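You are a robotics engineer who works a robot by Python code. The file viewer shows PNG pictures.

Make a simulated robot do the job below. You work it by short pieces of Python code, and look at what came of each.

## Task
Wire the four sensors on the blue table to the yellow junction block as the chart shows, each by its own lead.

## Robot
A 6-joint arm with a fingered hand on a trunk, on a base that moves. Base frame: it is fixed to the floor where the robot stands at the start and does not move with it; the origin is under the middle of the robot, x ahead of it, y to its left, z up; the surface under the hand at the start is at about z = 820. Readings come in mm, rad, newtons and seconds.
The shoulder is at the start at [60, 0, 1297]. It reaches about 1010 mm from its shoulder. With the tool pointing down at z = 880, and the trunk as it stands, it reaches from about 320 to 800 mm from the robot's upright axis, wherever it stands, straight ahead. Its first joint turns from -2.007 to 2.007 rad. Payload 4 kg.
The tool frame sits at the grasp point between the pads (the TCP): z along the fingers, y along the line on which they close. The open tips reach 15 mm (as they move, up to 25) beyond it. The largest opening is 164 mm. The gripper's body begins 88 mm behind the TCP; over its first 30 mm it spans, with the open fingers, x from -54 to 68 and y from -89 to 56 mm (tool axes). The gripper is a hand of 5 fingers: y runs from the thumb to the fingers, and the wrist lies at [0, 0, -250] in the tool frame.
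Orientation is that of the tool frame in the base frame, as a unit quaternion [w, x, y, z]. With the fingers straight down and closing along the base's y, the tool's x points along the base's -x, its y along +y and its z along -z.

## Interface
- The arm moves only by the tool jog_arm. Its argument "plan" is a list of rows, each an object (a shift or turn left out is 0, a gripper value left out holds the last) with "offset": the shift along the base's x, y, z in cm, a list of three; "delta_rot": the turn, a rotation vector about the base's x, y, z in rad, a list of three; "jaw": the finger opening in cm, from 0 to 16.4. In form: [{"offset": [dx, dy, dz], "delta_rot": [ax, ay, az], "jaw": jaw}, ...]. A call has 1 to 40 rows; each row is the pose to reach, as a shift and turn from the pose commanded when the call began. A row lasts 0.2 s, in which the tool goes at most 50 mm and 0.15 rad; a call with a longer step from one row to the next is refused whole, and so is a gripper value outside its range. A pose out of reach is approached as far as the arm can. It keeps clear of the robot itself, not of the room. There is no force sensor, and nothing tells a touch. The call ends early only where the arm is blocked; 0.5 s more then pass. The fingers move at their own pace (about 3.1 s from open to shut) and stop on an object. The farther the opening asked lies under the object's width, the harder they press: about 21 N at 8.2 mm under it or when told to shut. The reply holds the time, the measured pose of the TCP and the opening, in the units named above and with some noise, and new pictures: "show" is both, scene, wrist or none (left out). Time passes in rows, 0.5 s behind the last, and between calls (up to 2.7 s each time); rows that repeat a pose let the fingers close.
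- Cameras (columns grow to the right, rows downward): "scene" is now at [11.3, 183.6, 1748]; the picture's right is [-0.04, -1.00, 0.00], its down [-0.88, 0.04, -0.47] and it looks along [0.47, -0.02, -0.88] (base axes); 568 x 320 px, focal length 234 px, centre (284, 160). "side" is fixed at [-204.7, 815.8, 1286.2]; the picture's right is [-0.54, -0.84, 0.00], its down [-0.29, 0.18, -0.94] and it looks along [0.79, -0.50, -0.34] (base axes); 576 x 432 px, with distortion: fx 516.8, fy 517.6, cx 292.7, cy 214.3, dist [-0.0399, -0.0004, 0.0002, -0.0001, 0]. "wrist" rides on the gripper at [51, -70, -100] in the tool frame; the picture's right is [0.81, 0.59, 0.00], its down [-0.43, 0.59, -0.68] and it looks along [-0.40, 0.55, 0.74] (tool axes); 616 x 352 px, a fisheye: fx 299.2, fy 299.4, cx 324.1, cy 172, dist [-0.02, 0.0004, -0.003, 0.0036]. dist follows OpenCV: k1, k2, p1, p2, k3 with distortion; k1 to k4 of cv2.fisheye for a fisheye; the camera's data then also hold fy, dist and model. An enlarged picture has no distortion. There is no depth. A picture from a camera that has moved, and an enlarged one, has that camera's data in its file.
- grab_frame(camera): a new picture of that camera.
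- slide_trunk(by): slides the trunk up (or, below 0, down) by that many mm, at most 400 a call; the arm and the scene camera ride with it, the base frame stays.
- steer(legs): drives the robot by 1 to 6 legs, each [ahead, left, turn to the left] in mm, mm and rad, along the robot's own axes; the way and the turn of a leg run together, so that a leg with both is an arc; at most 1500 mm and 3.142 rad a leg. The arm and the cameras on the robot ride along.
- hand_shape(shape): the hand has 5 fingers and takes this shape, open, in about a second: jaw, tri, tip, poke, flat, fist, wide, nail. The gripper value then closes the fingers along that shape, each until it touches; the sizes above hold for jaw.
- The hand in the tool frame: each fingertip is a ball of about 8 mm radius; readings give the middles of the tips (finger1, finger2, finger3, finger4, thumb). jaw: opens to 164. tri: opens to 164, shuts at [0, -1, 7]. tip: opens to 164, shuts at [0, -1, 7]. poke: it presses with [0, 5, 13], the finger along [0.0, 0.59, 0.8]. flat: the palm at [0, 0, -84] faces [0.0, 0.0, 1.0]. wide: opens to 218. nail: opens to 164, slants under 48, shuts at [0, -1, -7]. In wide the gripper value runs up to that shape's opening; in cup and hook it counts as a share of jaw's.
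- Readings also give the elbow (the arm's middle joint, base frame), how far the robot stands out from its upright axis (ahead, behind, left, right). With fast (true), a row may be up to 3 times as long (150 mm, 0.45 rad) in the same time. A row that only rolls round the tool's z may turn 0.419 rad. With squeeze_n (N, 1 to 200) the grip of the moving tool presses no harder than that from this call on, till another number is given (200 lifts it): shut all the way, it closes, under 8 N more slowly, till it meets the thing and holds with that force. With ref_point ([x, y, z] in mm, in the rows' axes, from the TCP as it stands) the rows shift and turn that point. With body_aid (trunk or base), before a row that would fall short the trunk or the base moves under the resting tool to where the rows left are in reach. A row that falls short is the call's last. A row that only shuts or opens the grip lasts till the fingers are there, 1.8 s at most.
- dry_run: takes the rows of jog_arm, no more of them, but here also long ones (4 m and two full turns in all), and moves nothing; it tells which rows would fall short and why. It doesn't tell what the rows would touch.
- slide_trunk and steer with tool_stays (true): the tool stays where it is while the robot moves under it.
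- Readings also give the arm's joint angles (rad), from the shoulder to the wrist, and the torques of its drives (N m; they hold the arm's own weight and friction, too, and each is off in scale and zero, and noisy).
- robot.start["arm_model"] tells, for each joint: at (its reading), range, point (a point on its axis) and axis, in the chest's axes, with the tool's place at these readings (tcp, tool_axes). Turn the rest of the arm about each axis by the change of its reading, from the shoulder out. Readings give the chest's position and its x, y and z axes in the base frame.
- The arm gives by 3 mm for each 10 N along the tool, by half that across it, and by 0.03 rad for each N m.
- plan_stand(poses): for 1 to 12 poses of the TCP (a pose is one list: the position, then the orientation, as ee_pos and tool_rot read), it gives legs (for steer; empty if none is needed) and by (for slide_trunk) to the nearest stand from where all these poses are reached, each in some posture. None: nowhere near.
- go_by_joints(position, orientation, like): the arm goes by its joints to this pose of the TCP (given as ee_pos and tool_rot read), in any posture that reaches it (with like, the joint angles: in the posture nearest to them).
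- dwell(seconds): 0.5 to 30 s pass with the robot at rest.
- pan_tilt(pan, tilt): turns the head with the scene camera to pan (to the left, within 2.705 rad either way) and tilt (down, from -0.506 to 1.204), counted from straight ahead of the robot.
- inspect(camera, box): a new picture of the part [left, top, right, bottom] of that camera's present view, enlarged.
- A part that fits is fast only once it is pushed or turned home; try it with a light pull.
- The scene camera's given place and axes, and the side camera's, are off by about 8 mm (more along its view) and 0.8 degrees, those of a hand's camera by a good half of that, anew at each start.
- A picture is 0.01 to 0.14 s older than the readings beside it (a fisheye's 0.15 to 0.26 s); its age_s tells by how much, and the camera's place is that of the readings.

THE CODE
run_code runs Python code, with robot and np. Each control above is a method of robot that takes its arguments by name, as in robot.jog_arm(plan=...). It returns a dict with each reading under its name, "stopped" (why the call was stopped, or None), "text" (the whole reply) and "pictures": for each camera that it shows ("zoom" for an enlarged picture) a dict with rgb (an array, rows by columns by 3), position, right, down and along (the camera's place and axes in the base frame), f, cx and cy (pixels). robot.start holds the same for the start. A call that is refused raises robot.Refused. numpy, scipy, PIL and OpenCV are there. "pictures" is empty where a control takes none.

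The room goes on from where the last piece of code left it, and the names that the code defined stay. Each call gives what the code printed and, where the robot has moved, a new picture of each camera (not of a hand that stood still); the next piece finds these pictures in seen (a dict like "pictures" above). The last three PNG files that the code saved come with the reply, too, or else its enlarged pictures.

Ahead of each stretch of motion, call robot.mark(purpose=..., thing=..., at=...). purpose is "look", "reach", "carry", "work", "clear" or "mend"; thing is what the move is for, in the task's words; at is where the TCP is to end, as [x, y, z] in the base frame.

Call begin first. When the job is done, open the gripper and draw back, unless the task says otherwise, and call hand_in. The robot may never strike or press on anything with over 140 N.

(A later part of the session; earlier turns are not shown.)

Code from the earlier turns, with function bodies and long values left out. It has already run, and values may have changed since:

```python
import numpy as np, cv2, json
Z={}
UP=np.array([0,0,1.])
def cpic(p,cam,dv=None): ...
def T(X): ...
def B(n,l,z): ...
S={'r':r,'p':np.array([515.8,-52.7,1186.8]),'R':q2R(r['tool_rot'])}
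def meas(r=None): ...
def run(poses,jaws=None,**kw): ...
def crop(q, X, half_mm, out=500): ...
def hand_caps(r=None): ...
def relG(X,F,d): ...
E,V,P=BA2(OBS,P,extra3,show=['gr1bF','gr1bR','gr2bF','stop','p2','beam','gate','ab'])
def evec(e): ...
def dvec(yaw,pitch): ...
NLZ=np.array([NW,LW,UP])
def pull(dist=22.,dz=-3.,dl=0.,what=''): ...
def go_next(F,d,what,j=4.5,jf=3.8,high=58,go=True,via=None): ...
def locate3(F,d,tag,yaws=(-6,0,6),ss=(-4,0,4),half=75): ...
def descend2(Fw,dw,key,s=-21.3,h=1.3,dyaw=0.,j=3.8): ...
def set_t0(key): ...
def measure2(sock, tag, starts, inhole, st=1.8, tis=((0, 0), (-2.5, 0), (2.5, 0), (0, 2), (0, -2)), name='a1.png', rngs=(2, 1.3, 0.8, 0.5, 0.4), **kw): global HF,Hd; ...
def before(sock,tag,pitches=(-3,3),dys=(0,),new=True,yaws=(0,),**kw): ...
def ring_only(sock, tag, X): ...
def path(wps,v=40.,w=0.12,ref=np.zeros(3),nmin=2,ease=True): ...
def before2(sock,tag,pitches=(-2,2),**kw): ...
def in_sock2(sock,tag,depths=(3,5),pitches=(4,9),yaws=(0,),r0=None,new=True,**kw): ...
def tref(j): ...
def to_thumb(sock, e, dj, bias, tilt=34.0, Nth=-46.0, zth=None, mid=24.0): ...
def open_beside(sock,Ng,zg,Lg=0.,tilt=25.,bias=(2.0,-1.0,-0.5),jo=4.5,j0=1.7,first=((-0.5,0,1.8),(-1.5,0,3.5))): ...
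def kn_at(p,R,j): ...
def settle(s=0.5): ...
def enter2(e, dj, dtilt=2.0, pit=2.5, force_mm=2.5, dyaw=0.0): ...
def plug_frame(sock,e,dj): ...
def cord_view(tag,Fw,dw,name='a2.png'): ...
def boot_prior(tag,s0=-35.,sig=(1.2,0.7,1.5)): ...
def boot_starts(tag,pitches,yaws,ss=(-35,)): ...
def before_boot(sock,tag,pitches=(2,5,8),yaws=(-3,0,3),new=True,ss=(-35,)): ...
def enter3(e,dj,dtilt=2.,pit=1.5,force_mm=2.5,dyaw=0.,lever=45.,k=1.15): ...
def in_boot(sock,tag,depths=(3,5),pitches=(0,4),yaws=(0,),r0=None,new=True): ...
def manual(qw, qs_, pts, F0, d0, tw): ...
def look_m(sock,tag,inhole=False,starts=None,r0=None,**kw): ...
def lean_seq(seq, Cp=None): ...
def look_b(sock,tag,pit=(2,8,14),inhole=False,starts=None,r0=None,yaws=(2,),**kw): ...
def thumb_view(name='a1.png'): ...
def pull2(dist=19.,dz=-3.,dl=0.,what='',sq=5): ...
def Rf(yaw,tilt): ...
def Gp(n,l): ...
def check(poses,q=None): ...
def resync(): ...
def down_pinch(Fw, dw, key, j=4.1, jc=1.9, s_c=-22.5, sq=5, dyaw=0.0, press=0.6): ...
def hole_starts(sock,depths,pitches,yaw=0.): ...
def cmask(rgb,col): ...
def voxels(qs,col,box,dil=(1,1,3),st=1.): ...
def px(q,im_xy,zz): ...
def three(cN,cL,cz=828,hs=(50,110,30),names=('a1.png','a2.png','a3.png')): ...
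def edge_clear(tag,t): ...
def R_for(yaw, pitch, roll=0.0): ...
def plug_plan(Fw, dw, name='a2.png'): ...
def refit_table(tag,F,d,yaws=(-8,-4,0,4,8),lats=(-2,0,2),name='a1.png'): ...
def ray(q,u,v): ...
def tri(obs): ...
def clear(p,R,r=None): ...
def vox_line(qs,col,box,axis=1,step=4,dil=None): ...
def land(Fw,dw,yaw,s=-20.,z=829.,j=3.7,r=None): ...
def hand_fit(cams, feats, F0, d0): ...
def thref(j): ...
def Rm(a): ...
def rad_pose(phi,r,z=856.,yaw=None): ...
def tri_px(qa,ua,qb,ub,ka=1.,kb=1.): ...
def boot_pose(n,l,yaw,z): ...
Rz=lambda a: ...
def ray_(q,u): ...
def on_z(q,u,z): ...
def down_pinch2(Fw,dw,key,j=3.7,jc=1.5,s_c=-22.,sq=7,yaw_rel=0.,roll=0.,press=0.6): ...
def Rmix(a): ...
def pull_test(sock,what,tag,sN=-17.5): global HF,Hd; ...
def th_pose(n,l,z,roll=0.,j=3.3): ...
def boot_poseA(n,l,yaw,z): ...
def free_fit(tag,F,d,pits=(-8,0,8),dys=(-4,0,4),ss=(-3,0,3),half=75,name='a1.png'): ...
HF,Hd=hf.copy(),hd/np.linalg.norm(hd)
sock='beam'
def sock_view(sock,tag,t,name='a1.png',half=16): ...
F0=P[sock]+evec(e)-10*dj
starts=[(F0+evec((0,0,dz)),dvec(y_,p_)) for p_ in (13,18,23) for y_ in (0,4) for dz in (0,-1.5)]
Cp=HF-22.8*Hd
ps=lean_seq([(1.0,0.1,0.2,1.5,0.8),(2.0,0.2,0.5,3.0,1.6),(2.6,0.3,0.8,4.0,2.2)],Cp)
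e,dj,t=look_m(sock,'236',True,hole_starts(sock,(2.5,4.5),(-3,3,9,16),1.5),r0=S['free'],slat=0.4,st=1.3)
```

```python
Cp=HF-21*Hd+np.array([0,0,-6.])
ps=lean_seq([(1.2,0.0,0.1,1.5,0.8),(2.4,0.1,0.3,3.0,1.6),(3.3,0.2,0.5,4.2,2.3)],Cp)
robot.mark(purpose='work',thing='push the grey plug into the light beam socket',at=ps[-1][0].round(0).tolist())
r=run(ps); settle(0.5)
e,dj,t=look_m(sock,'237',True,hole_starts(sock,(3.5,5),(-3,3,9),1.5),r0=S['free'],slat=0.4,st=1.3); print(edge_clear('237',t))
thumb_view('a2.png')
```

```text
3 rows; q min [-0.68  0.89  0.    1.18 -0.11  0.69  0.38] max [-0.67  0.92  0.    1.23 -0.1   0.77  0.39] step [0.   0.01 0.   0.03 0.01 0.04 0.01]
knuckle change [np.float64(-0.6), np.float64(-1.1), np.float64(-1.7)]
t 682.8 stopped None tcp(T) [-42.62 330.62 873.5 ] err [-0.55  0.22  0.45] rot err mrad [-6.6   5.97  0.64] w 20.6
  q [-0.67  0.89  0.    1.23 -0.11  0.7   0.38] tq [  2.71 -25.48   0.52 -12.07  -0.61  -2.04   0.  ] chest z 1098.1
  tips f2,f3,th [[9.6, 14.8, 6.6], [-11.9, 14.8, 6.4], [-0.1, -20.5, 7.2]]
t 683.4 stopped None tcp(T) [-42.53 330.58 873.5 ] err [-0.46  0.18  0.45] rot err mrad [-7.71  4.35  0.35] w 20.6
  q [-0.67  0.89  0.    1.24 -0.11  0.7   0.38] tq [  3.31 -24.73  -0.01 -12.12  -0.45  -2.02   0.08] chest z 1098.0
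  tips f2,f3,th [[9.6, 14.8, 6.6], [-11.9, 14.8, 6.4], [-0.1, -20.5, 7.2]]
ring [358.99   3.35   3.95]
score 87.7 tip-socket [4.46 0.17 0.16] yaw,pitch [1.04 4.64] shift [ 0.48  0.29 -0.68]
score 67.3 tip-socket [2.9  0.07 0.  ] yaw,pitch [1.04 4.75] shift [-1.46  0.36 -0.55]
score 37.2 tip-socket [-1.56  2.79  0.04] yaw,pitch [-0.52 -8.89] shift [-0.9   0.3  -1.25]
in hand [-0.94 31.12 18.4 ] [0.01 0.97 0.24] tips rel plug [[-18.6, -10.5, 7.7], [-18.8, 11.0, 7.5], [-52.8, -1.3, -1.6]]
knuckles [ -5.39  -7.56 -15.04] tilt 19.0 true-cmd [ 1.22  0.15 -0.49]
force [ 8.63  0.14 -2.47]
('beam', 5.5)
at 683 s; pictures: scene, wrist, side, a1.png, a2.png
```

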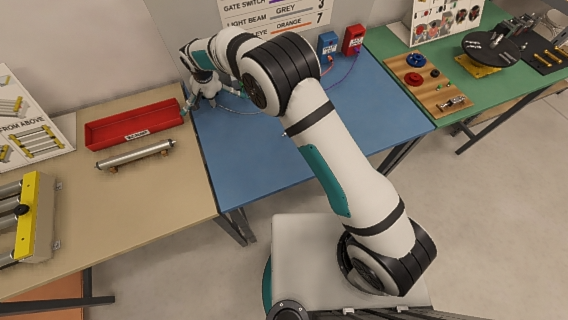

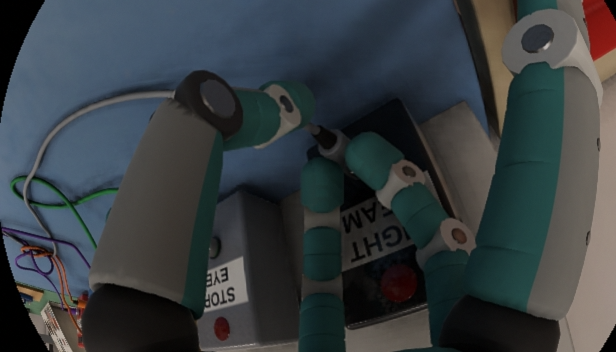

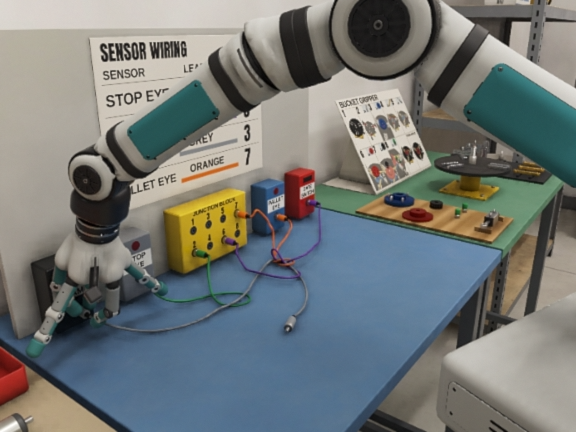

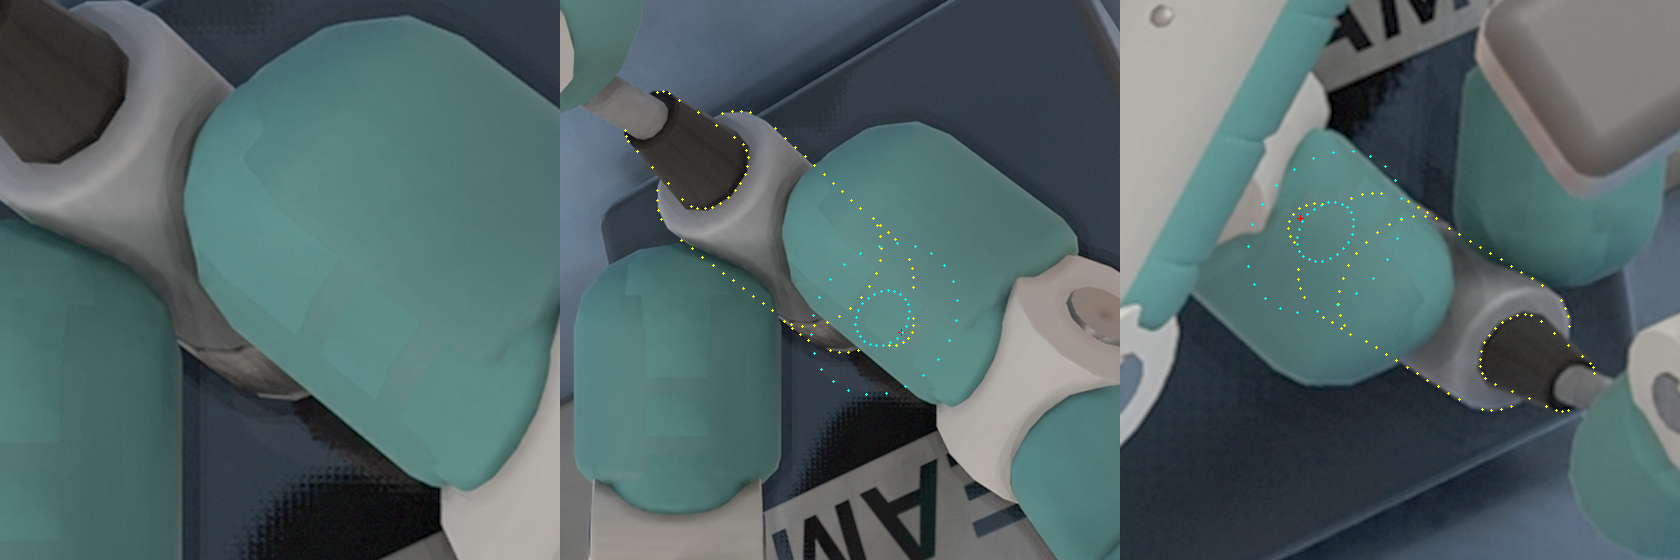

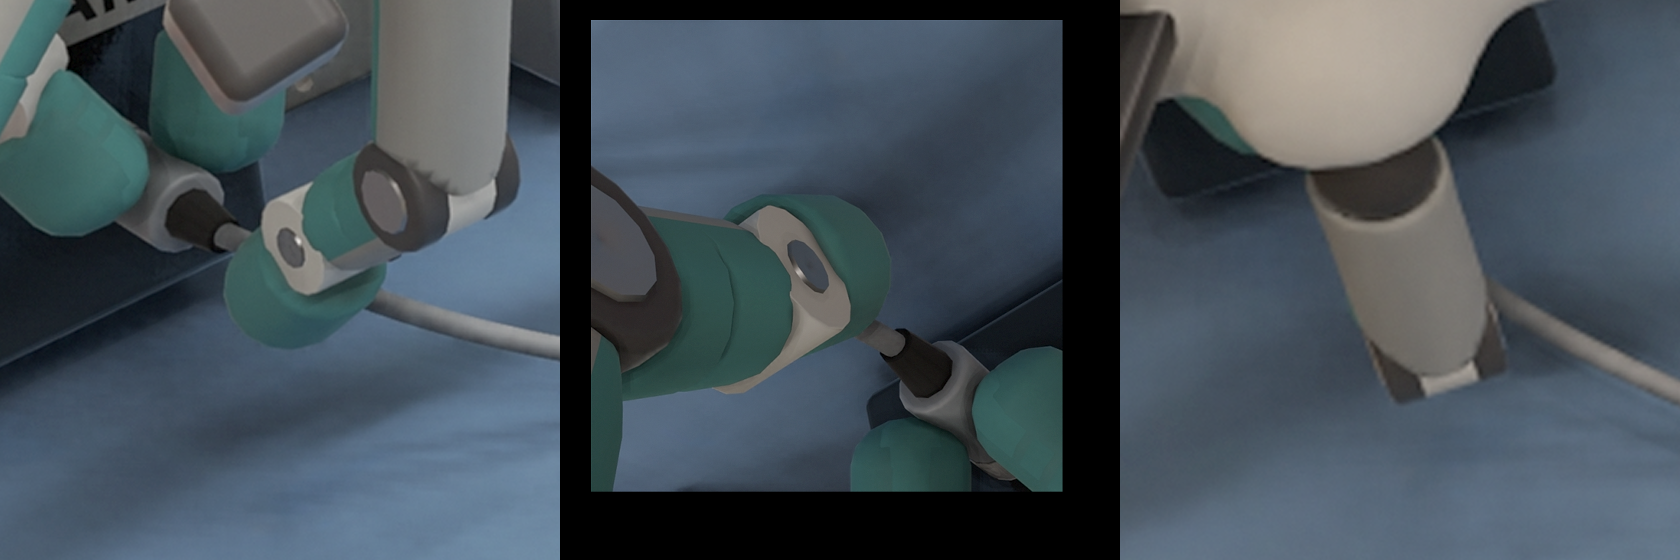

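```python
Ct=np.array([0,-19.,6.6])
ps=lean_seq([(1.6,-0.4,0.1,1.4,0.6),(3.2,-0.8,0.3,2.8,1.2),(4.4,-0.9,0.6,3.8,1.5),(5.0,-0.9,0.8,4.2,1.5)],Ct)
robot.mark(purpose='work',thing='press the grey plug home in the light beam socket',at=ps[-1][0].round(0).tolist())
r=run(ps,squeeze_n=14); settle(0.5)
e,dj,t=look_m(sock,'238',True,hole_starts(sock,(4,6,8),(-3,3,9),1.5),r0=S['free'],slat=0.4,st=1.3); print(edge_clear('238',t))
thumb_view('a2.png')
```

```text
4 rows; q min [-0.68  0.87  0.    1.25 -0.15  0.59  0.38] max [-0.68  0.88  0.    1.3  -0.12  0.66  0.39] step [0.   0.01 0.   0.02 0.01 0.04 0.01]
knuckle change [np.float64(0.4), np.float64(0.8), np.float64(1.0), np.float64(1.4)]
t 684.6 stopped None tcp(T) [-37.66 329.05 875.2 ] err [ 0.37 -0.84  0.22] rot err mrad [-5.54  6.71 -3.49] w 20.9
  q [-0.68  0.86  0.    1.3  -0.15  0.59  0.39] tq [  2.65 -23.53   0.01 -11.32  -0.17  -1.08  -0.09] chest z 1098.0
  tips f2,f3,th [[10.9, 16.6, 7.2], [-11.9, 14.8, 6.4], [-0.1, -20.5, 7.2]]
t 685.1 stopped None tcp(T) [-37.69 328.95 875.1 ] err [ 0.34 -0.94  0.12] rot err mrad [-5.54  6.71 -3.49] w 22.4
  q [-0.68  0.86  0.    1.3  -0.15  0.59  0.39] tq [  2.44 -24.01   0.45 -10.95  -0.19  -1.21  -0.08] chest z 1098.0
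  tips f2,f3,th [[10.9, 16.6, 7.2], [-11.9, 14.8, 6.4], [-0.1, -20.5, 7.2]]
ring [449.95  -0.25   3.95]
score 99.8 tip-socket [4.2  0.05 0.35] yaw,pitch [0.45 9.31] shift [-0.03  0.96 -0.38]
score 76.3 tip-socket [ 1.57  0.26 -0.2 ] yaw,pitch [-2.79  3.96] shift [-0.71  1.94 -0.05]
score 61.6 tip-socket [ 4.27 -1.91  1.67] yaw,pitch [0.22 8.83] shift [ 0.2  -0.93  1.08]
in hand [-1.35 24.7  21.83] [-0.02  0.97  0.23] tips rel plug [[-11.5, -11.6, 12.7], [-12.9, 11.2, 12.4], [-47.4, -0.0, 3.8]]
knuckles [-4.31 -4.37 -9.57] tilt 23.2 true-cmd [1.16 0.31 0.09]
force [ 5.21  0.38 -2.27]
('beam', 4.4)
at 685 s; pictures: scene, wrist, side, a1.png, a2.png
```

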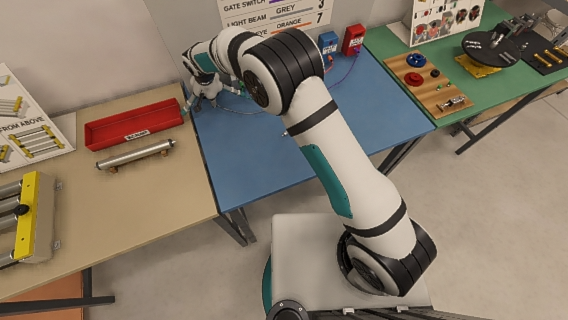

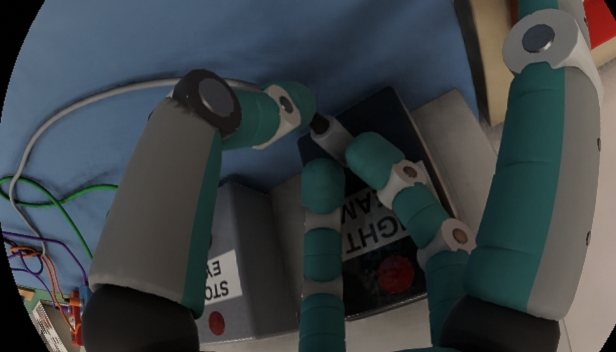

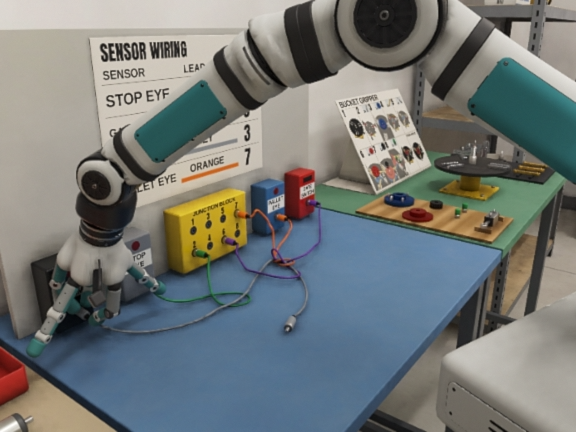

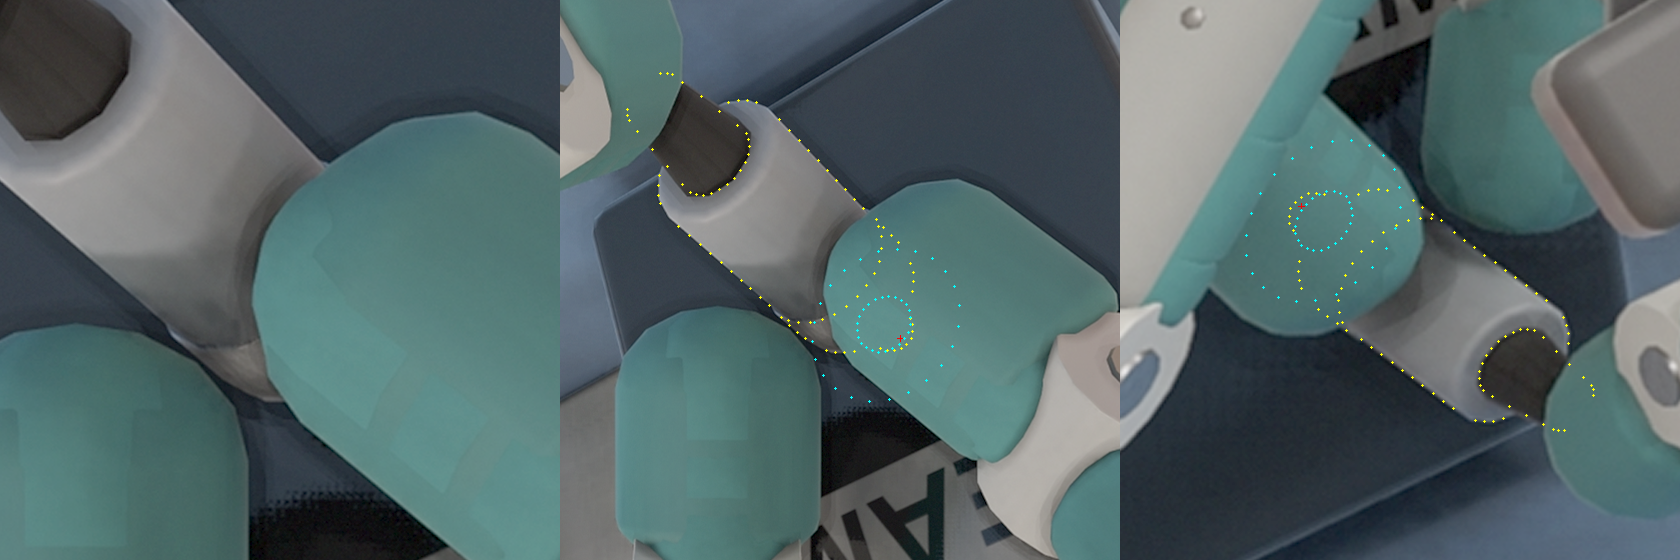

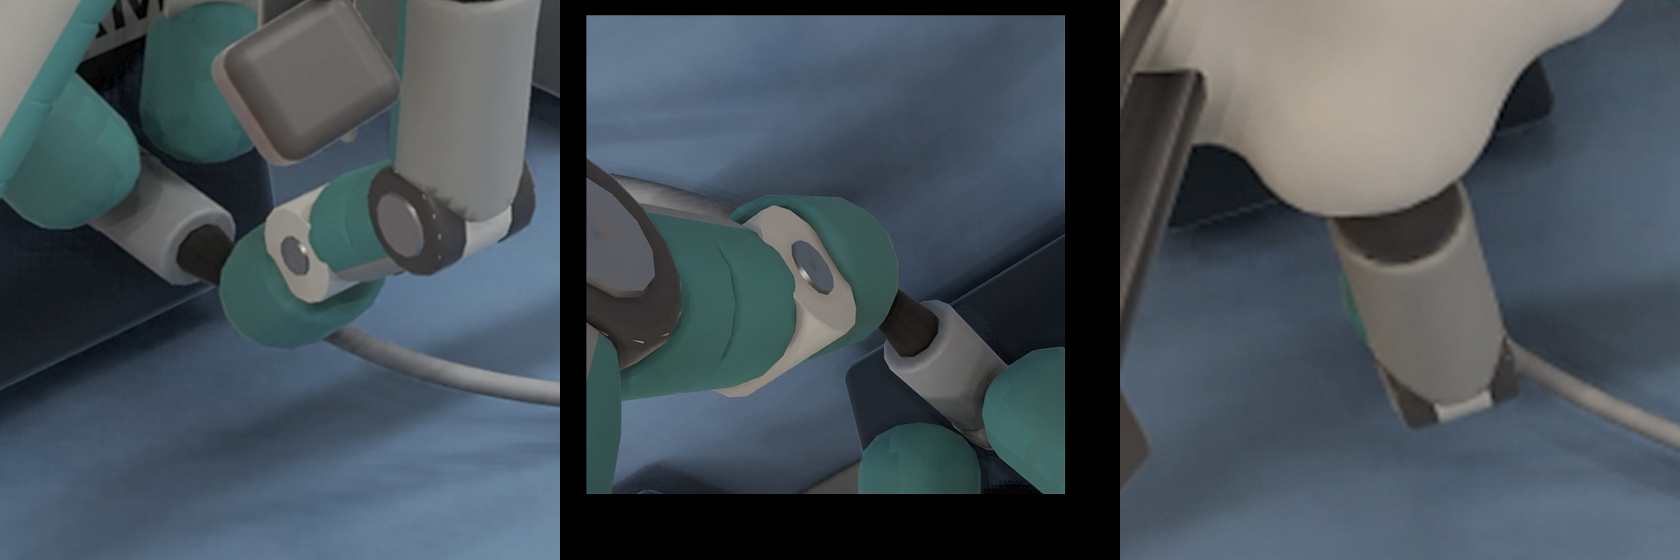

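```python
Ct=np.array([0,-19.,6.6])
ps=lean_seq([(-3,0.6,0.2,0.5,0),(-7,2.0,0,2,0),(-11,3.2,-1.2,4.5,0),(-12,3.5,-2.0,6,0)],Ct)
robot.mark(purpose='mend',thing='thumb set lower behind the grey plug in the light beam socket',at=ps[-1][0].round(0).tolist())
r=run(ps); settle(0.5)
e,dj,t=look_m(sock,'239',True,hole_starts(sock,(3,4.5),(3,7,11),0.5),r0=S['free'],slat=0.4,st=1.3); print(edge_clear('239',t))
thumb_view('a2.png')
```

```text
4 rows; q min [-0.7   0.79  0.    1.32 -0.32  0.41  0.4 ] max [-0.68  0.85  0.    1.46 -0.16  0.57  0.56] step [0.01 0.03 0.   0.06 0.07 0.07 0.07]
knuckle change [np.float64(-3.3), np.float64(-8.1), np.float64(-13.6), np.float64(-15.6)]
t 686.4 stopped None tcp(T) [-51.6  332.32 873.6 ] err [-0.08 -1.07 -0.86] rot err mrad [-4.51  1.16 -6.83] w 21.7
  q [-0.7   0.79  0.    1.46 -0.32  0.41  0.56] tq [  1.51 -22.1    0.09  -9.96  -0.08  -0.53  -0.1 ] chest z 1098.0
  tips f2,f3,th [[10.9, 16.6, 7.2], [-11.9, 14.8, 6.4], [0.0, -20.1, 6.3]]
t 686.9 stopped None tcp(T) [-51.55 332.19 873.8 ] err [-0.02 -1.2  -0.66] rot err mrad [-4.51  1.16 -6.83] w 21.7
  q [-0.7   0.79  0.    1.46 -0.32  0.41  0.56] tq [  1.33 -22.43   0.63  -9.82  -0.1   -0.52  -0.14] chest z 1098.0
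  tips f2,f3,th [[10.9, 16.6, 7.2], [-11.9, 14.8, 6.4], [0.0, -20.1, 6.3]]
ring [420.91  -0.1    2.9 ]
score 107.5 tip-socket [3.9  0.2  0.54] yaw,pitch [0.42 9.18] shift [0.35 1.18 0.7 ]
score 63.4 tip-socket [2.07 0.13 0.49] yaw,pitch [-1.41  7.32] shift [2.85 0.17 0.08]
score 62.7 tip-socket [ 3.66 -0.12  0.52] yaw,pitch [-0.37  8.94] shift [1.72 0.1  1.3 ]
in hand [-5.27 32.93 30.04] [-0.03  0.94  0.34] tips rel plug [[-23.5, -15.2, 16.3], [-24.9, 7.7, 15.9], [-58.1, -3.6, 4.5]]
knuckles [-22.71 -19.15 -22.28] tilt 29.2 true-cmd [2.06 0.45 0.57]
force [ 2.72  0.97 -3.23]
('beam', 19.2)
at 687 s; pictures: scene, wrist, side, a1.png, a2.png
```

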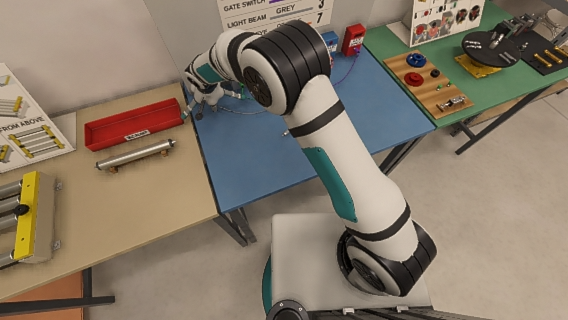

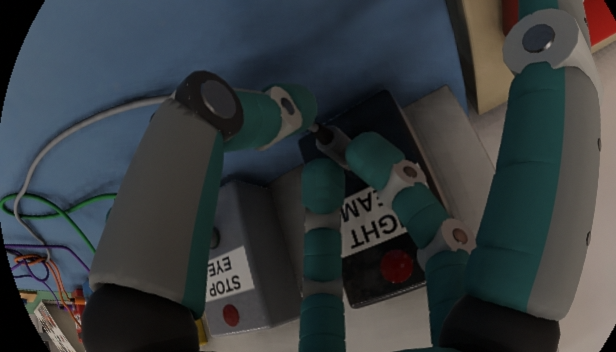

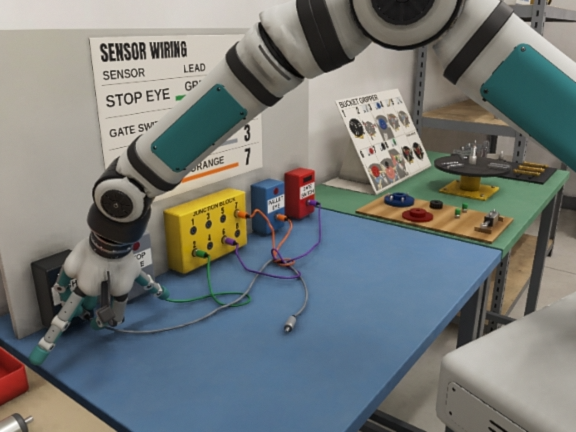

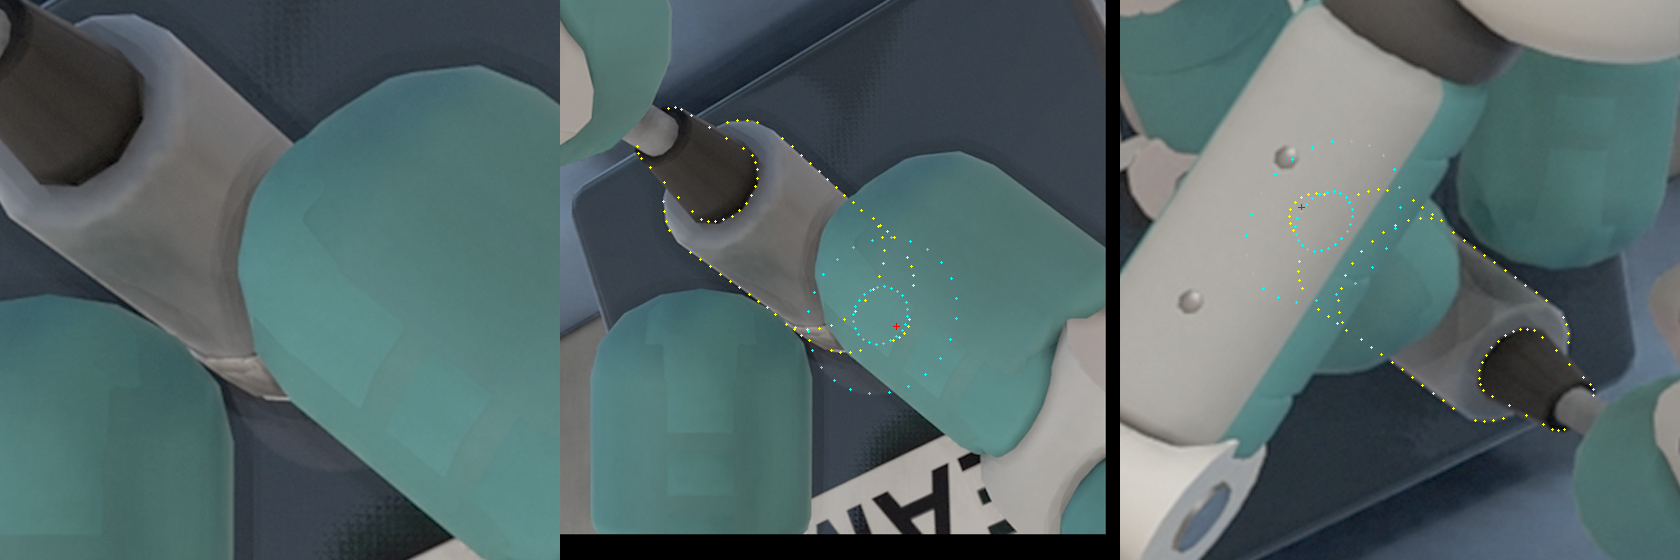

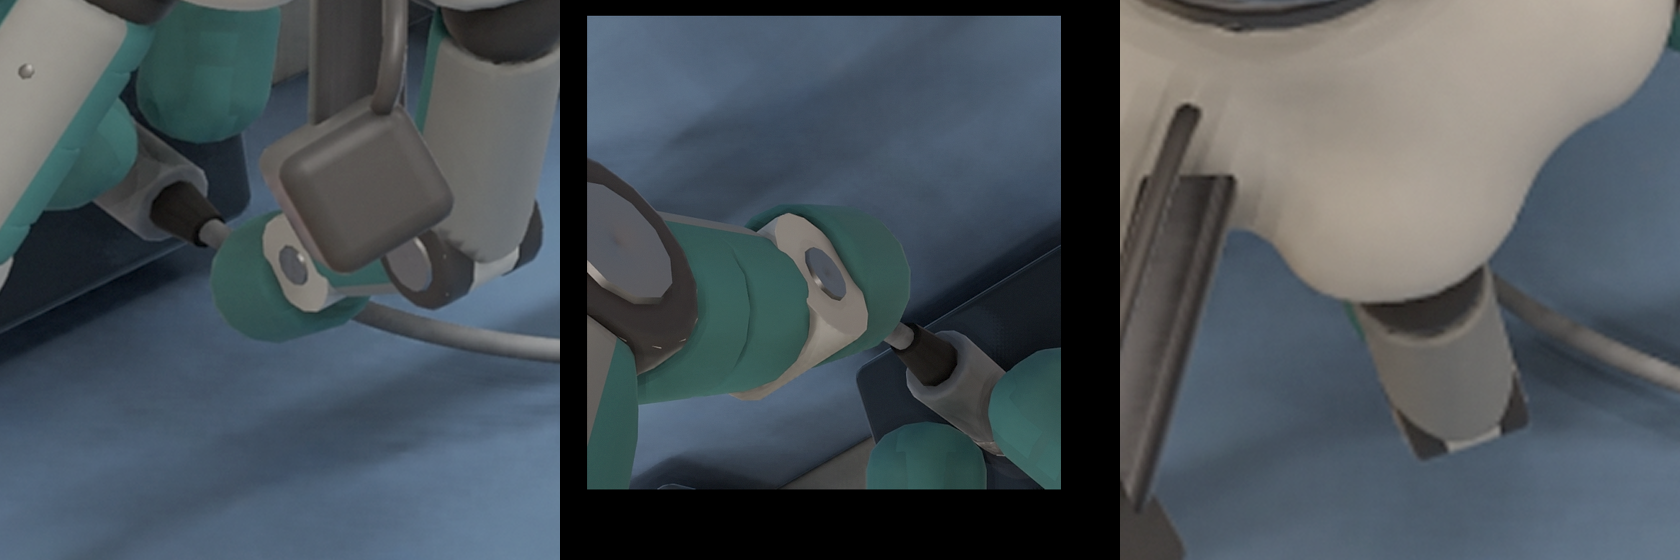

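```python
S['free']=S['r']
p,R=meas(); Xt=p+R@np.array(S['r']['fingertips'][4]); Fp=P[sock]+evec(e)-10*dj
ca=crop(cpic(Z['tmp'],'side'),Xt,45,560); cb=crop(cpic(Z['tmp3'],'scene'),Xt,45,560)
side_curve=np.array([[358,315],[400,330],[450,340],[500,346],[559,350]],float)
dense=np.vstack([np.linspace(a,b,20) for a,b in zip(side_curve[:-1],side_curve[1:])])
for u in ([380,292],[420,315],[470,342],[520,365],[559,380]):
    best=min(((tri_px(ca,v,cb,u)[1],tuple(v)) for v in dense)); X=tri_px(ca,best[1],cb,u)[0]
    print(u,np.round(best[1]),best[0],relG(B(*X),Fp,dj).round(0))
print('PIP knuckle seen',tri_px(ca,(468,268),cb,(345,440)),'model',[T(c_).round(0) for c_ in hand_caps(S['r'])[4]])
# stub direction from side and wrist views
cw=crop(cpic(Z['tmp2'],'wrist'),Xt,40,560)
print('boot end',relG(B(*tri_px(ca,(207,231),cw,(346,338))[0]),Fp,dj),'stub',relG(B(*tri_px(ca,(222,240),cw,(333,329))[0]),Fp,dj))
```

```text
[380, 292] [358. 315.] 0.9 [-59.  13. -11.]
[420, 315] [387. 325.] 0.1 [-62.  17. -16.]
[470, 342] [442. 338.] 0.0 [-67.  23. -18.]
[520, 365] [497. 346.] 0.0 [-73.  29. -19.]
[559, 380] [540. 349.] 0.1 [-78.  34. -21.]
PIP knuckle seen (array([-119.,  331.,  879.]), np.float64(1.2)) model [array([-134.,  328.,  931.]), array([-115.,  330.,  884.]), array([-87., 331., 864.]), array([-66., 332., 859.])]
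boot end [-35.01   2.12  -3.08] stub [-38.96   2.09  -2.44]
at 687 s; pictures: none, as the robot has not moved
```

```python
Ct=np.array([0,-19.3,6.6]); rt=np.cross(dj,UP); rt/=np.linalg.norm(rt); upj=np.cross(rt,dj)
cur=np.array([-57.6,-3.6,4.5])
def to_seq(targets,cur,dj):
    rt=np.cross(dj,UP); rt/=np.linalg.norm(rt); upj=np.cross(rt,dj); out=[]
    for s_,la,h_,dt_,dy in targets:
        v=NLZ@((s_-cur[0])*dj+(la-cur[1])*rt+(h_-cur[2])*upj); out.append((v[0],v[1],v[2],dt_,dy))
    return out
seq=to_seq([(-58.5,-3.0,2.0,0.8,-0.8),(-59,-2.2,-1.5,1.8,-1.6),(-57.5,-1.8,-3.8,2.6,-2.2),(-54,-1.5,-4.3,2.8,-2.2),(-51,-1.2,-4.2,2.8,-2.0),(-50,-1.0,-4.0,2.8,-2.0)],cur,dj)
ps=lean_seq(seq,Ct); print(clear(*ps[-1]))
robot.mark(purpose='mend',thing='thumb set lower behind the grey plug in the light beam socket',at=ps[-1][0].round(0).tolist())
r=run(ps); settle(0.5)
e,dj,t=look_m(sock,'240',True,hole_starts(sock,(3,4.5),(5,9,13),0.5),r0=S['free'],slat=0.4,st=1.3); print(edge_clear('240',t))
thumb_view('a2.png')
```

```text
6 rows; q min [-0.71  0.79  0.    1.47 -0.48  0.35  0.62] max [-0.7   0.81  0.    1.49 -0.37  0.39  0.76] step [0.   0.01 0.   0.02 0.07 0.02 0.08]
knuckle change [np.float64(-1.3), np.float64(-1.6), np.float64(-0.1), np.float64(3.4), np.float64(6.2), np.float64(7.2)]
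('beam', 14.1)
t 688.5 stopped None tcp(T) [-43.56 328.73 868.7 ] err [-0.15 -1.68  0.77] rot err mrad [-3.51  5.01 -5.87] w 22.0
  q [-0.7   0.8   0.    1.47 -0.46  0.37  0.73] tq [  2.56 -22.68   0.48 -10.44  -0.36  -1.05   0.02] chest z 1098.0
  tips f2,f3,th [[12.2, 14.7, 7.5], [-11.9, 14.8, 6.4], [0.2, -19.6, 7.1]]
t 689.0 stopped None tcp(T) [-43.59 328.63 868.8 ] err [-0.19 -1.78  0.87] rot err mrad [-3.51  5.01 -5.87] w 21.5
  q [-0.7   0.8   0.    1.47 -0.46  0.37  0.73] tq [  2.58 -22.95   0.31 -10.51  -0.37  -1.03   0.01] chest z 1098.0
  tips f2,f3,th [[12.2, 14.7, 7.5], [-11.9, 14.8, 6.4], [0.2, -19.6, 7.1]]
ring [397.75   1.4    3.2 ]
score 93.7 tip-socket [4.05 0.18 0.44] yaw,pitch [0.1  6.84] shift [0.34 1.29 1.  ]
score 38.8 tip-socket [3.56 0.17 0.34] yaw,pitch [-0.36  6.21] shift [3.   0.13 4.53]
score 34.3 tip-socket [1.57 0.2  0.24] yaw,pitch [-2.    4.16] shift [ 4.23 -0.82  3.58]
in hand [ 0.1  28.61 23.06] [0.   0.91 0.42] tips rel plug [[-19.1, -12.0, 8.5], [-19.5, 12.1, 9.1], [-50.5, -0.3, -5.7]]
knuckles [-19.1  -13.72 -16.29] tilt 32.0 true-cmd [ 1.1  -0.26  1.64]
force [ 4.07 -0.53 -1.05]
('beam', 13.8)
at 689 s; pictures: scene, wrist, side, a1.png, a2.png
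```

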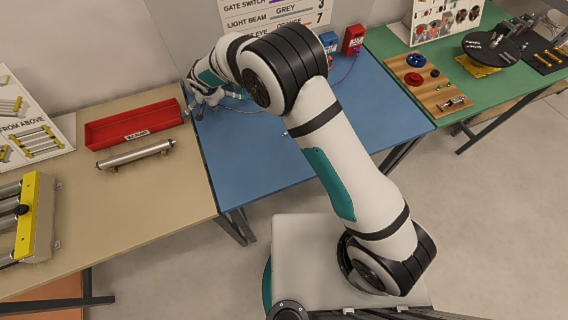

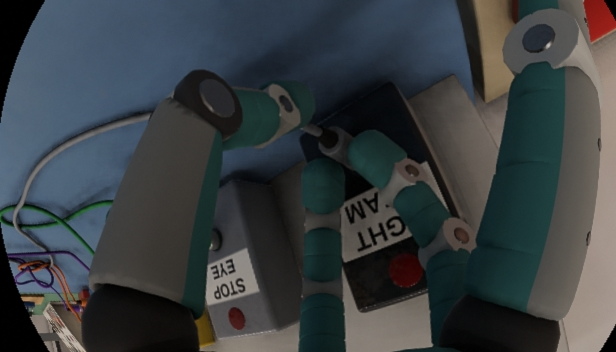

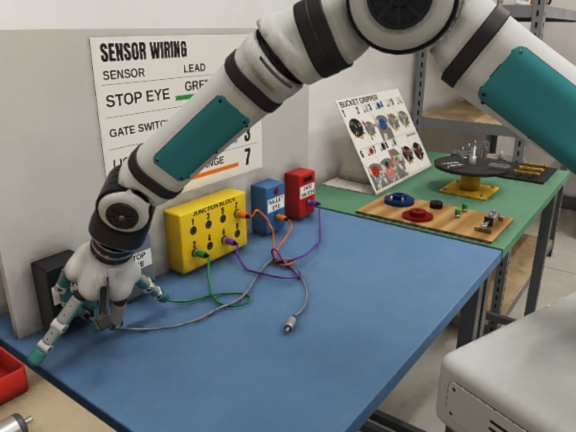

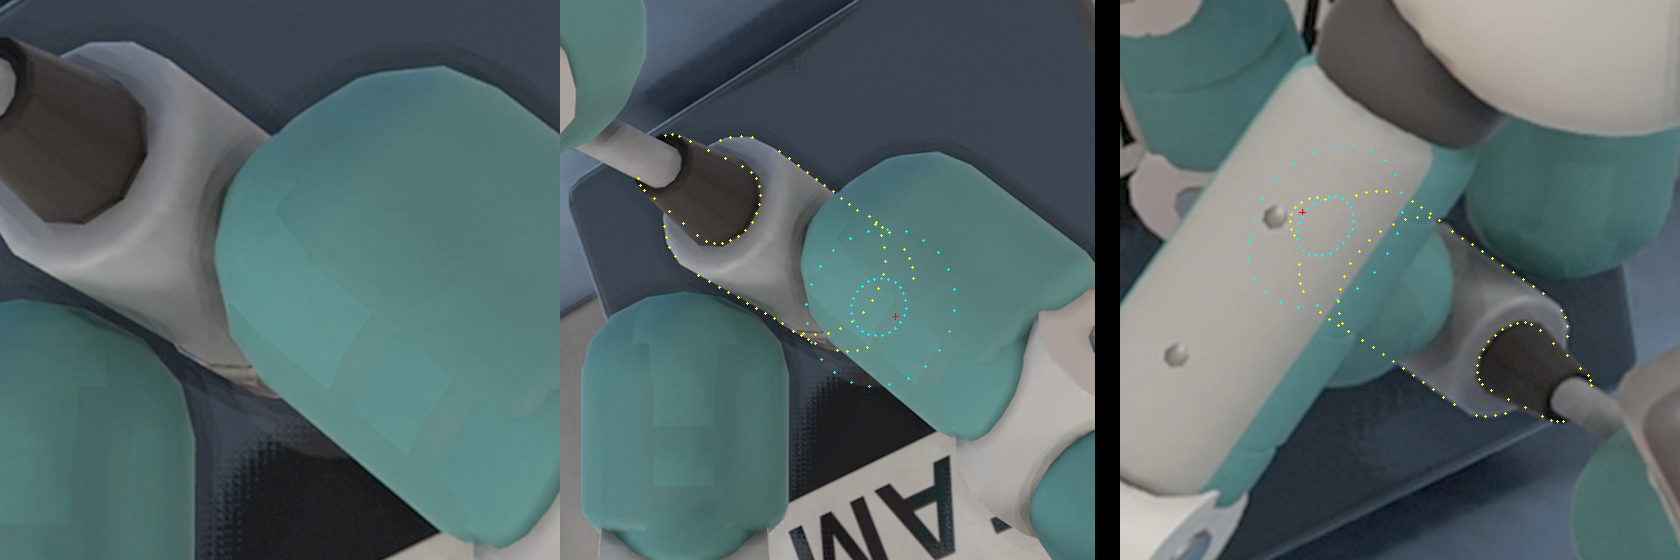

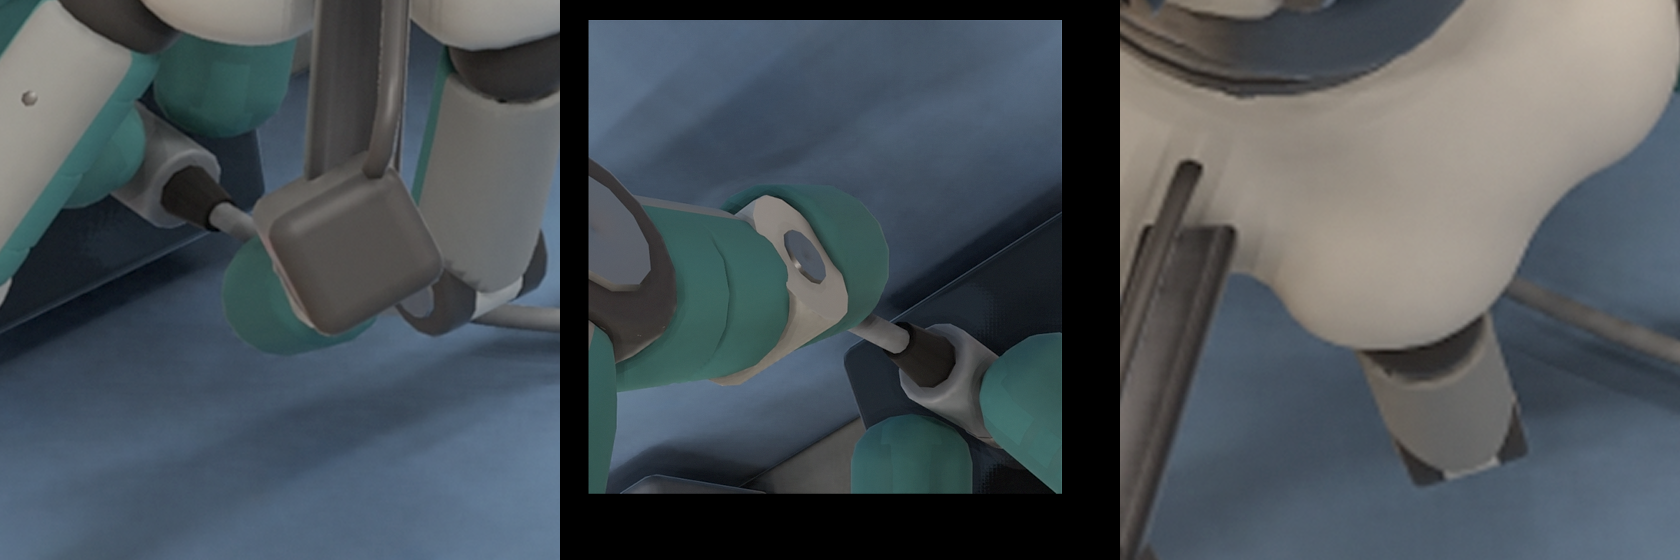

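```python
ps=lean_seq([(1.5,0.1,1.0,0,0),(3.2,0.2,2.0,0,0),(4.6,0.2,2.8,0,0),(5.2,0.2,3.1,0,0)],Ct); print(clear(*ps[-1]))
robot.mark(purpose='work',thing='press the grey plug home in the light beam socket',at=ps[-1][0].round(0).tolist())
r=run(ps); settle(0.5)
e,dj,t=look_m(sock,'241',True,hole_starts(sock,(4,6,8),(0,5,9),0.5),r0=S['free'],slat=0.4,st=1.3); print(edge_clear('241',t))
thumb_view('a2.png')
```

```text
4 rows; q min [-0.7   0.81  0.    1.45 -0.46  0.36  0.71] max [-0.7   0.82  0.    1.46 -0.44  0.37  0.72] step [0.   0.   0.   0.01 0.01 0.   0.01]
knuckle change [np.float64(1.5), np.float64(3.2), np.float64(4.6), np.float64(5.2)]
('beam', 9.7)
t 690.1 stopped None tcp(T) [-39.98 328.86 870.6 ] err [-1.77 -1.75 -0.43] rot err mrad [-8.23  5.9  -5.84] w 22.4
  q [-0.7   0.81  0.    1.45 -0.43  0.38  0.7 ] tq [  3.73 -23.43   0.09 -12.3   -0.49  -1.47  -0.08] chest z 1098.2
  tips f2,f3,th [[12.2, 14.7, 7.5], [-11.9, 14.8, 6.4], [0.2, -19.6, 7.1]]
t 690.6 stopped None tcp(T) [-39.94 328.95 870.5 ] err [-1.73 -1.65 -0.53] rot err mrad [-9.48  8.4  -2.99] w 21.4
  q [-0.7   0.81  0.    1.45 -0.43  0.38  0.7 ] tq [  3.69 -23.56   0.21 -12.25  -0.58  -1.6   -0.01] chest z 1098.2
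  tips f2,f3,th [[13.1, 16.1, 6.5], [-11.9, 14.8, 6.4], [0.2, -19.6, 7.1]]
ring [599.46  -0.55   2.6 ]
score 106.9 tip-socket [3.93 0.09 0.3 ] yaw,pitch [-1.75  3.69] shift [0.44 1.3  0.53]
score 66.0 tip-socket [ 3.27 -0.2   0.08] yaw,pitch [-2.7  2.8] shift [0.99 0.51 2.27]
score 61.5 tip-socket [ 2.4  -0.02  0.07] yaw,pitch [-3.17  1.98] shift [ 1.37 -0.69  2.28]
in hand [-0.1  24.08 22.25] [-0.03  0.88  0.46] tips rel plug [[-14.8, -12.5, 10.5], [-15.2, 12.5, 9.5], [-45.7, 1.0, -6.9]]
knuckles [-14.18  -8.53 -11.48] tilt 32.0 true-cmd [ 0.04 -0.07  0.73]
force [ 8.07 -0.91 -1.08]
('beam', 8.6)
at 691 s; pictures: scene, wrist, side, a1.png, a2.png
```

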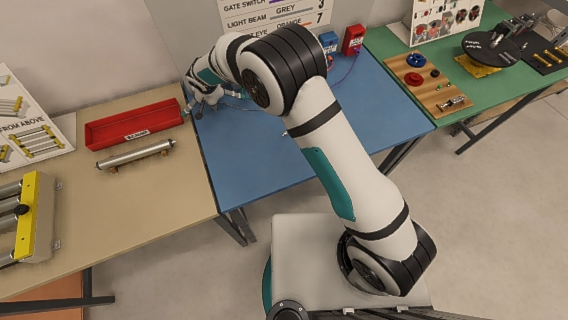

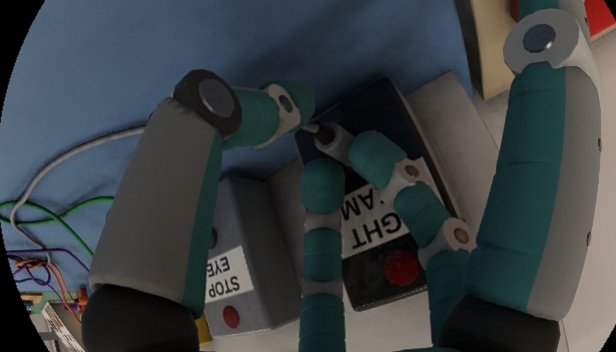

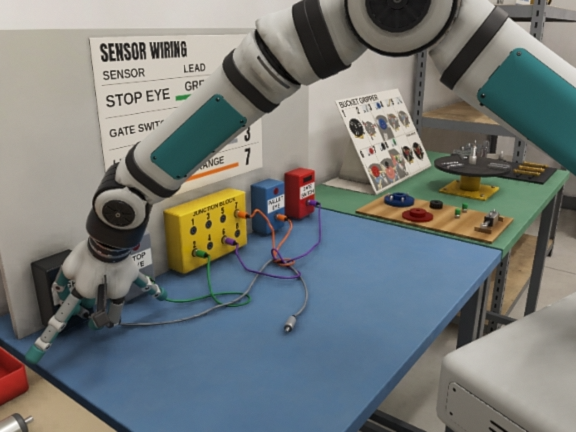

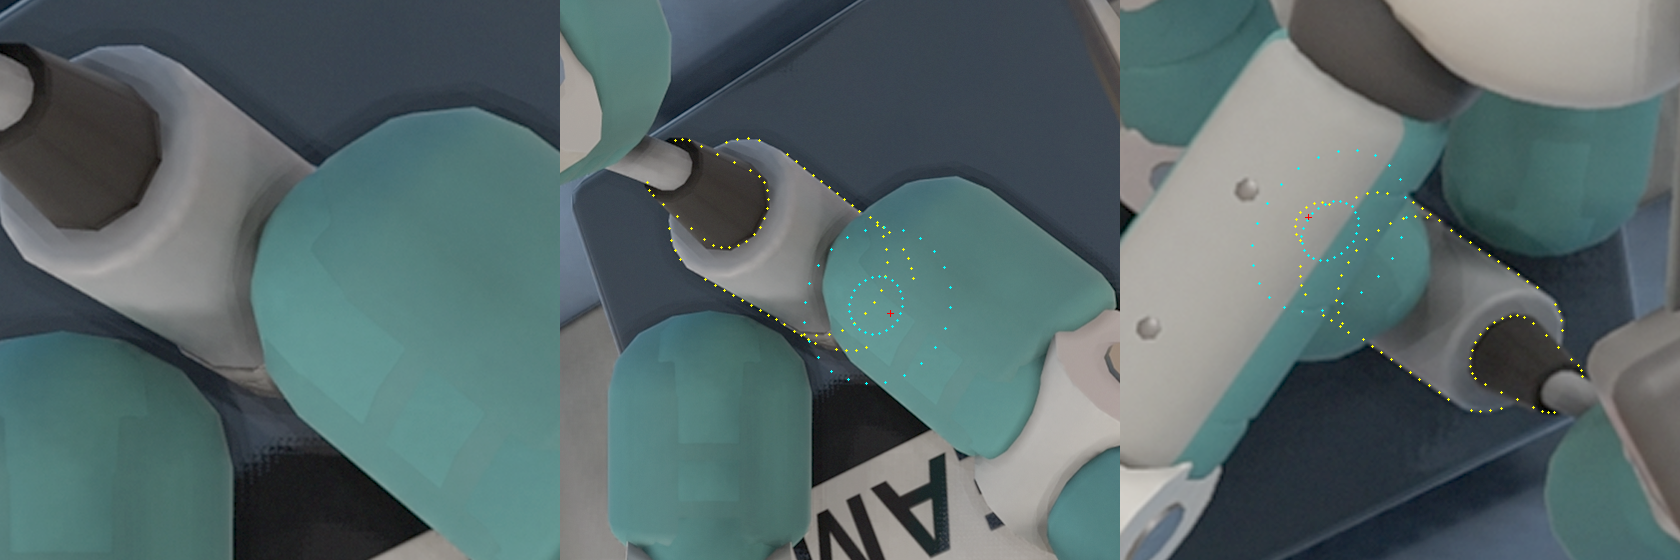

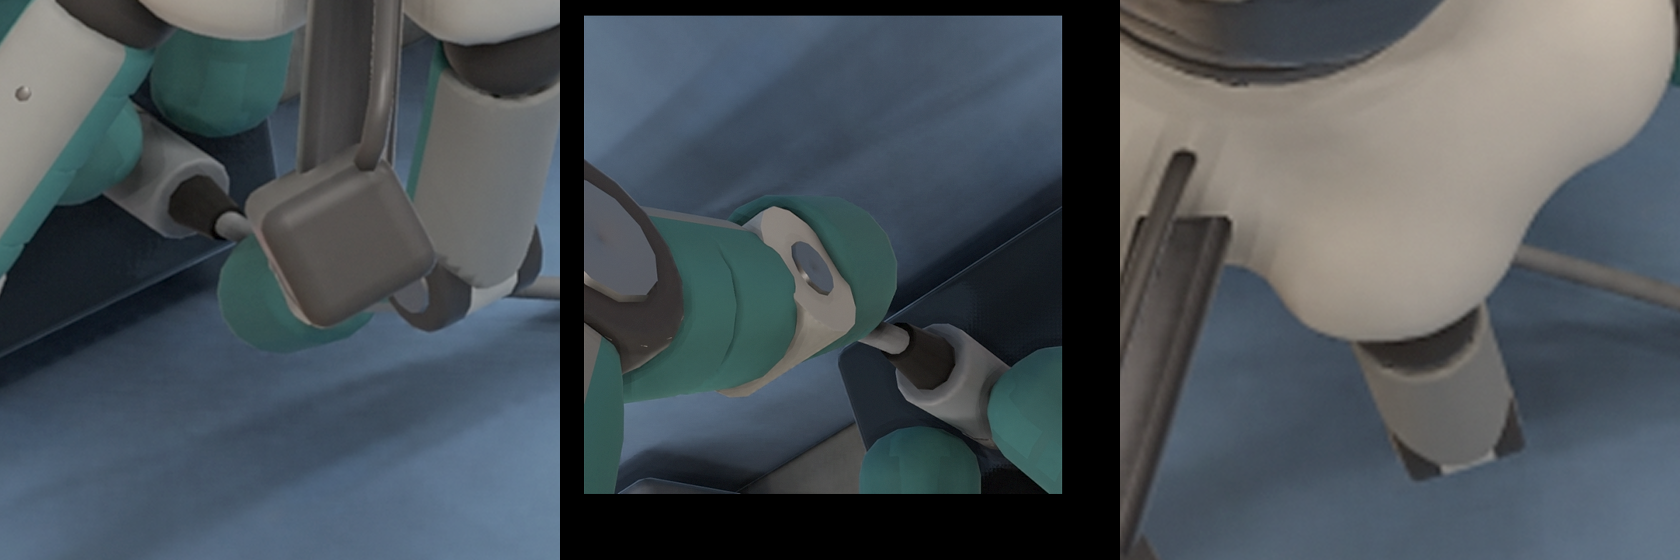

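```python
ps=lean_seq([(1.5,0.1,0.5,0,0),(3.0,0.2,1.0,0,0),(4.2,0.2,1.4,0,0),(4.8,0.2,1.6,0,0)],Ct); print(clear(*ps[-1]))
robot.mark(purpose='work',thing='press the grey plug home in the light beam socket',at=ps[-1][0].round(0).tolist())
r=run(ps); settle(0.5)
e,dj,t=look_m(sock,'242',True,hole_starts(sock,(4,6.5,9),(-4,0,4),-0.5),r0=S['free'],slat=0.4,st=1.3); print(edge_clear('242',t))
thumb_view('a2.png')
```

```text
4 rows; q min [-0.7   0.82  0.    1.42 -0.43  0.37  0.69] max [-0.7   0.83  0.    1.44 -0.42  0.38  0.7 ] step [0.   0.   0.   0.01 0.   0.   0.01]
knuckle change [np.float64(1.5), np.float64(3.0), np.float64(4.2), np.float64(4.8)]
('beam', 4.2)
t 691.7 stopped None tcp(T) [-36.28 330.13 873.4 ] err [-2.88 -0.68  0.77] rot err mrad [-8.1  10.45 -4.11] w 22.2
  q [-0.7   0.82  0.    1.43 -0.42  0.4   0.68] tq [  4.21 -24.32   0.43 -13.5   -0.69  -1.85  -0.07] chest z 1098.2
  tips f2,f3,th [[10.6, 16.3, 7.8], [-11.9, 14.8, 6.4], [0.2, -19.6, 7.1]]
t 692.2 stopped None tcp(T) [-36.12 330.28 873.8 ] err [-2.71 -0.53  1.17] rot err mrad [-9.48  8.4  -2.99] w 21.9
  q [-0.7   0.82  0.    1.43 -0.42  0.39  0.68] tq [  4.75 -23.69   0.53 -12.7   -0.67  -1.8    0.09] chest z 1098.2
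  tips f2,f3,th [[10.6, 16.3, 7.8], [-11.9, 14.8, 6.4], [0.2, -19.6, 7.1]]
ring [638.87  -1.3    0.35]
score 103.1 tip-socket [ 4.36 -0.02  0.04] yaw,pitch [-3.23  0.7 ] shift [ 0.06  1.42 -0.27]
score 85.8 tip-socket [ 4.95 -0.36 -0.21] yaw,pitch [-5.05 -1.41] shift [0.86 1.92 0.47]
score 76.4 tip-socket [ 7.58 -0.38  0.19] yaw,pitch [-3.24  1.33] shift [-0.18  1.28 -0.41]
in hand [-1.02 20.89 21.69] [-0.06  0.86  0.51] tips rel plug [[-11.7, -10.8, 9.8], [-12.3, 11.8, 9.9], [-42.3, 1.1, -8.0]]
knuckles [-11.16  -5.32  -7.17] tilt 32.0 true-cmd [-1.31  0.8   0.68]
force [10.11 -1.68 -1.54]
('beam', 5.4)
at 692 s; pictures: scene, wrist, side, a1.png, a2.png
```

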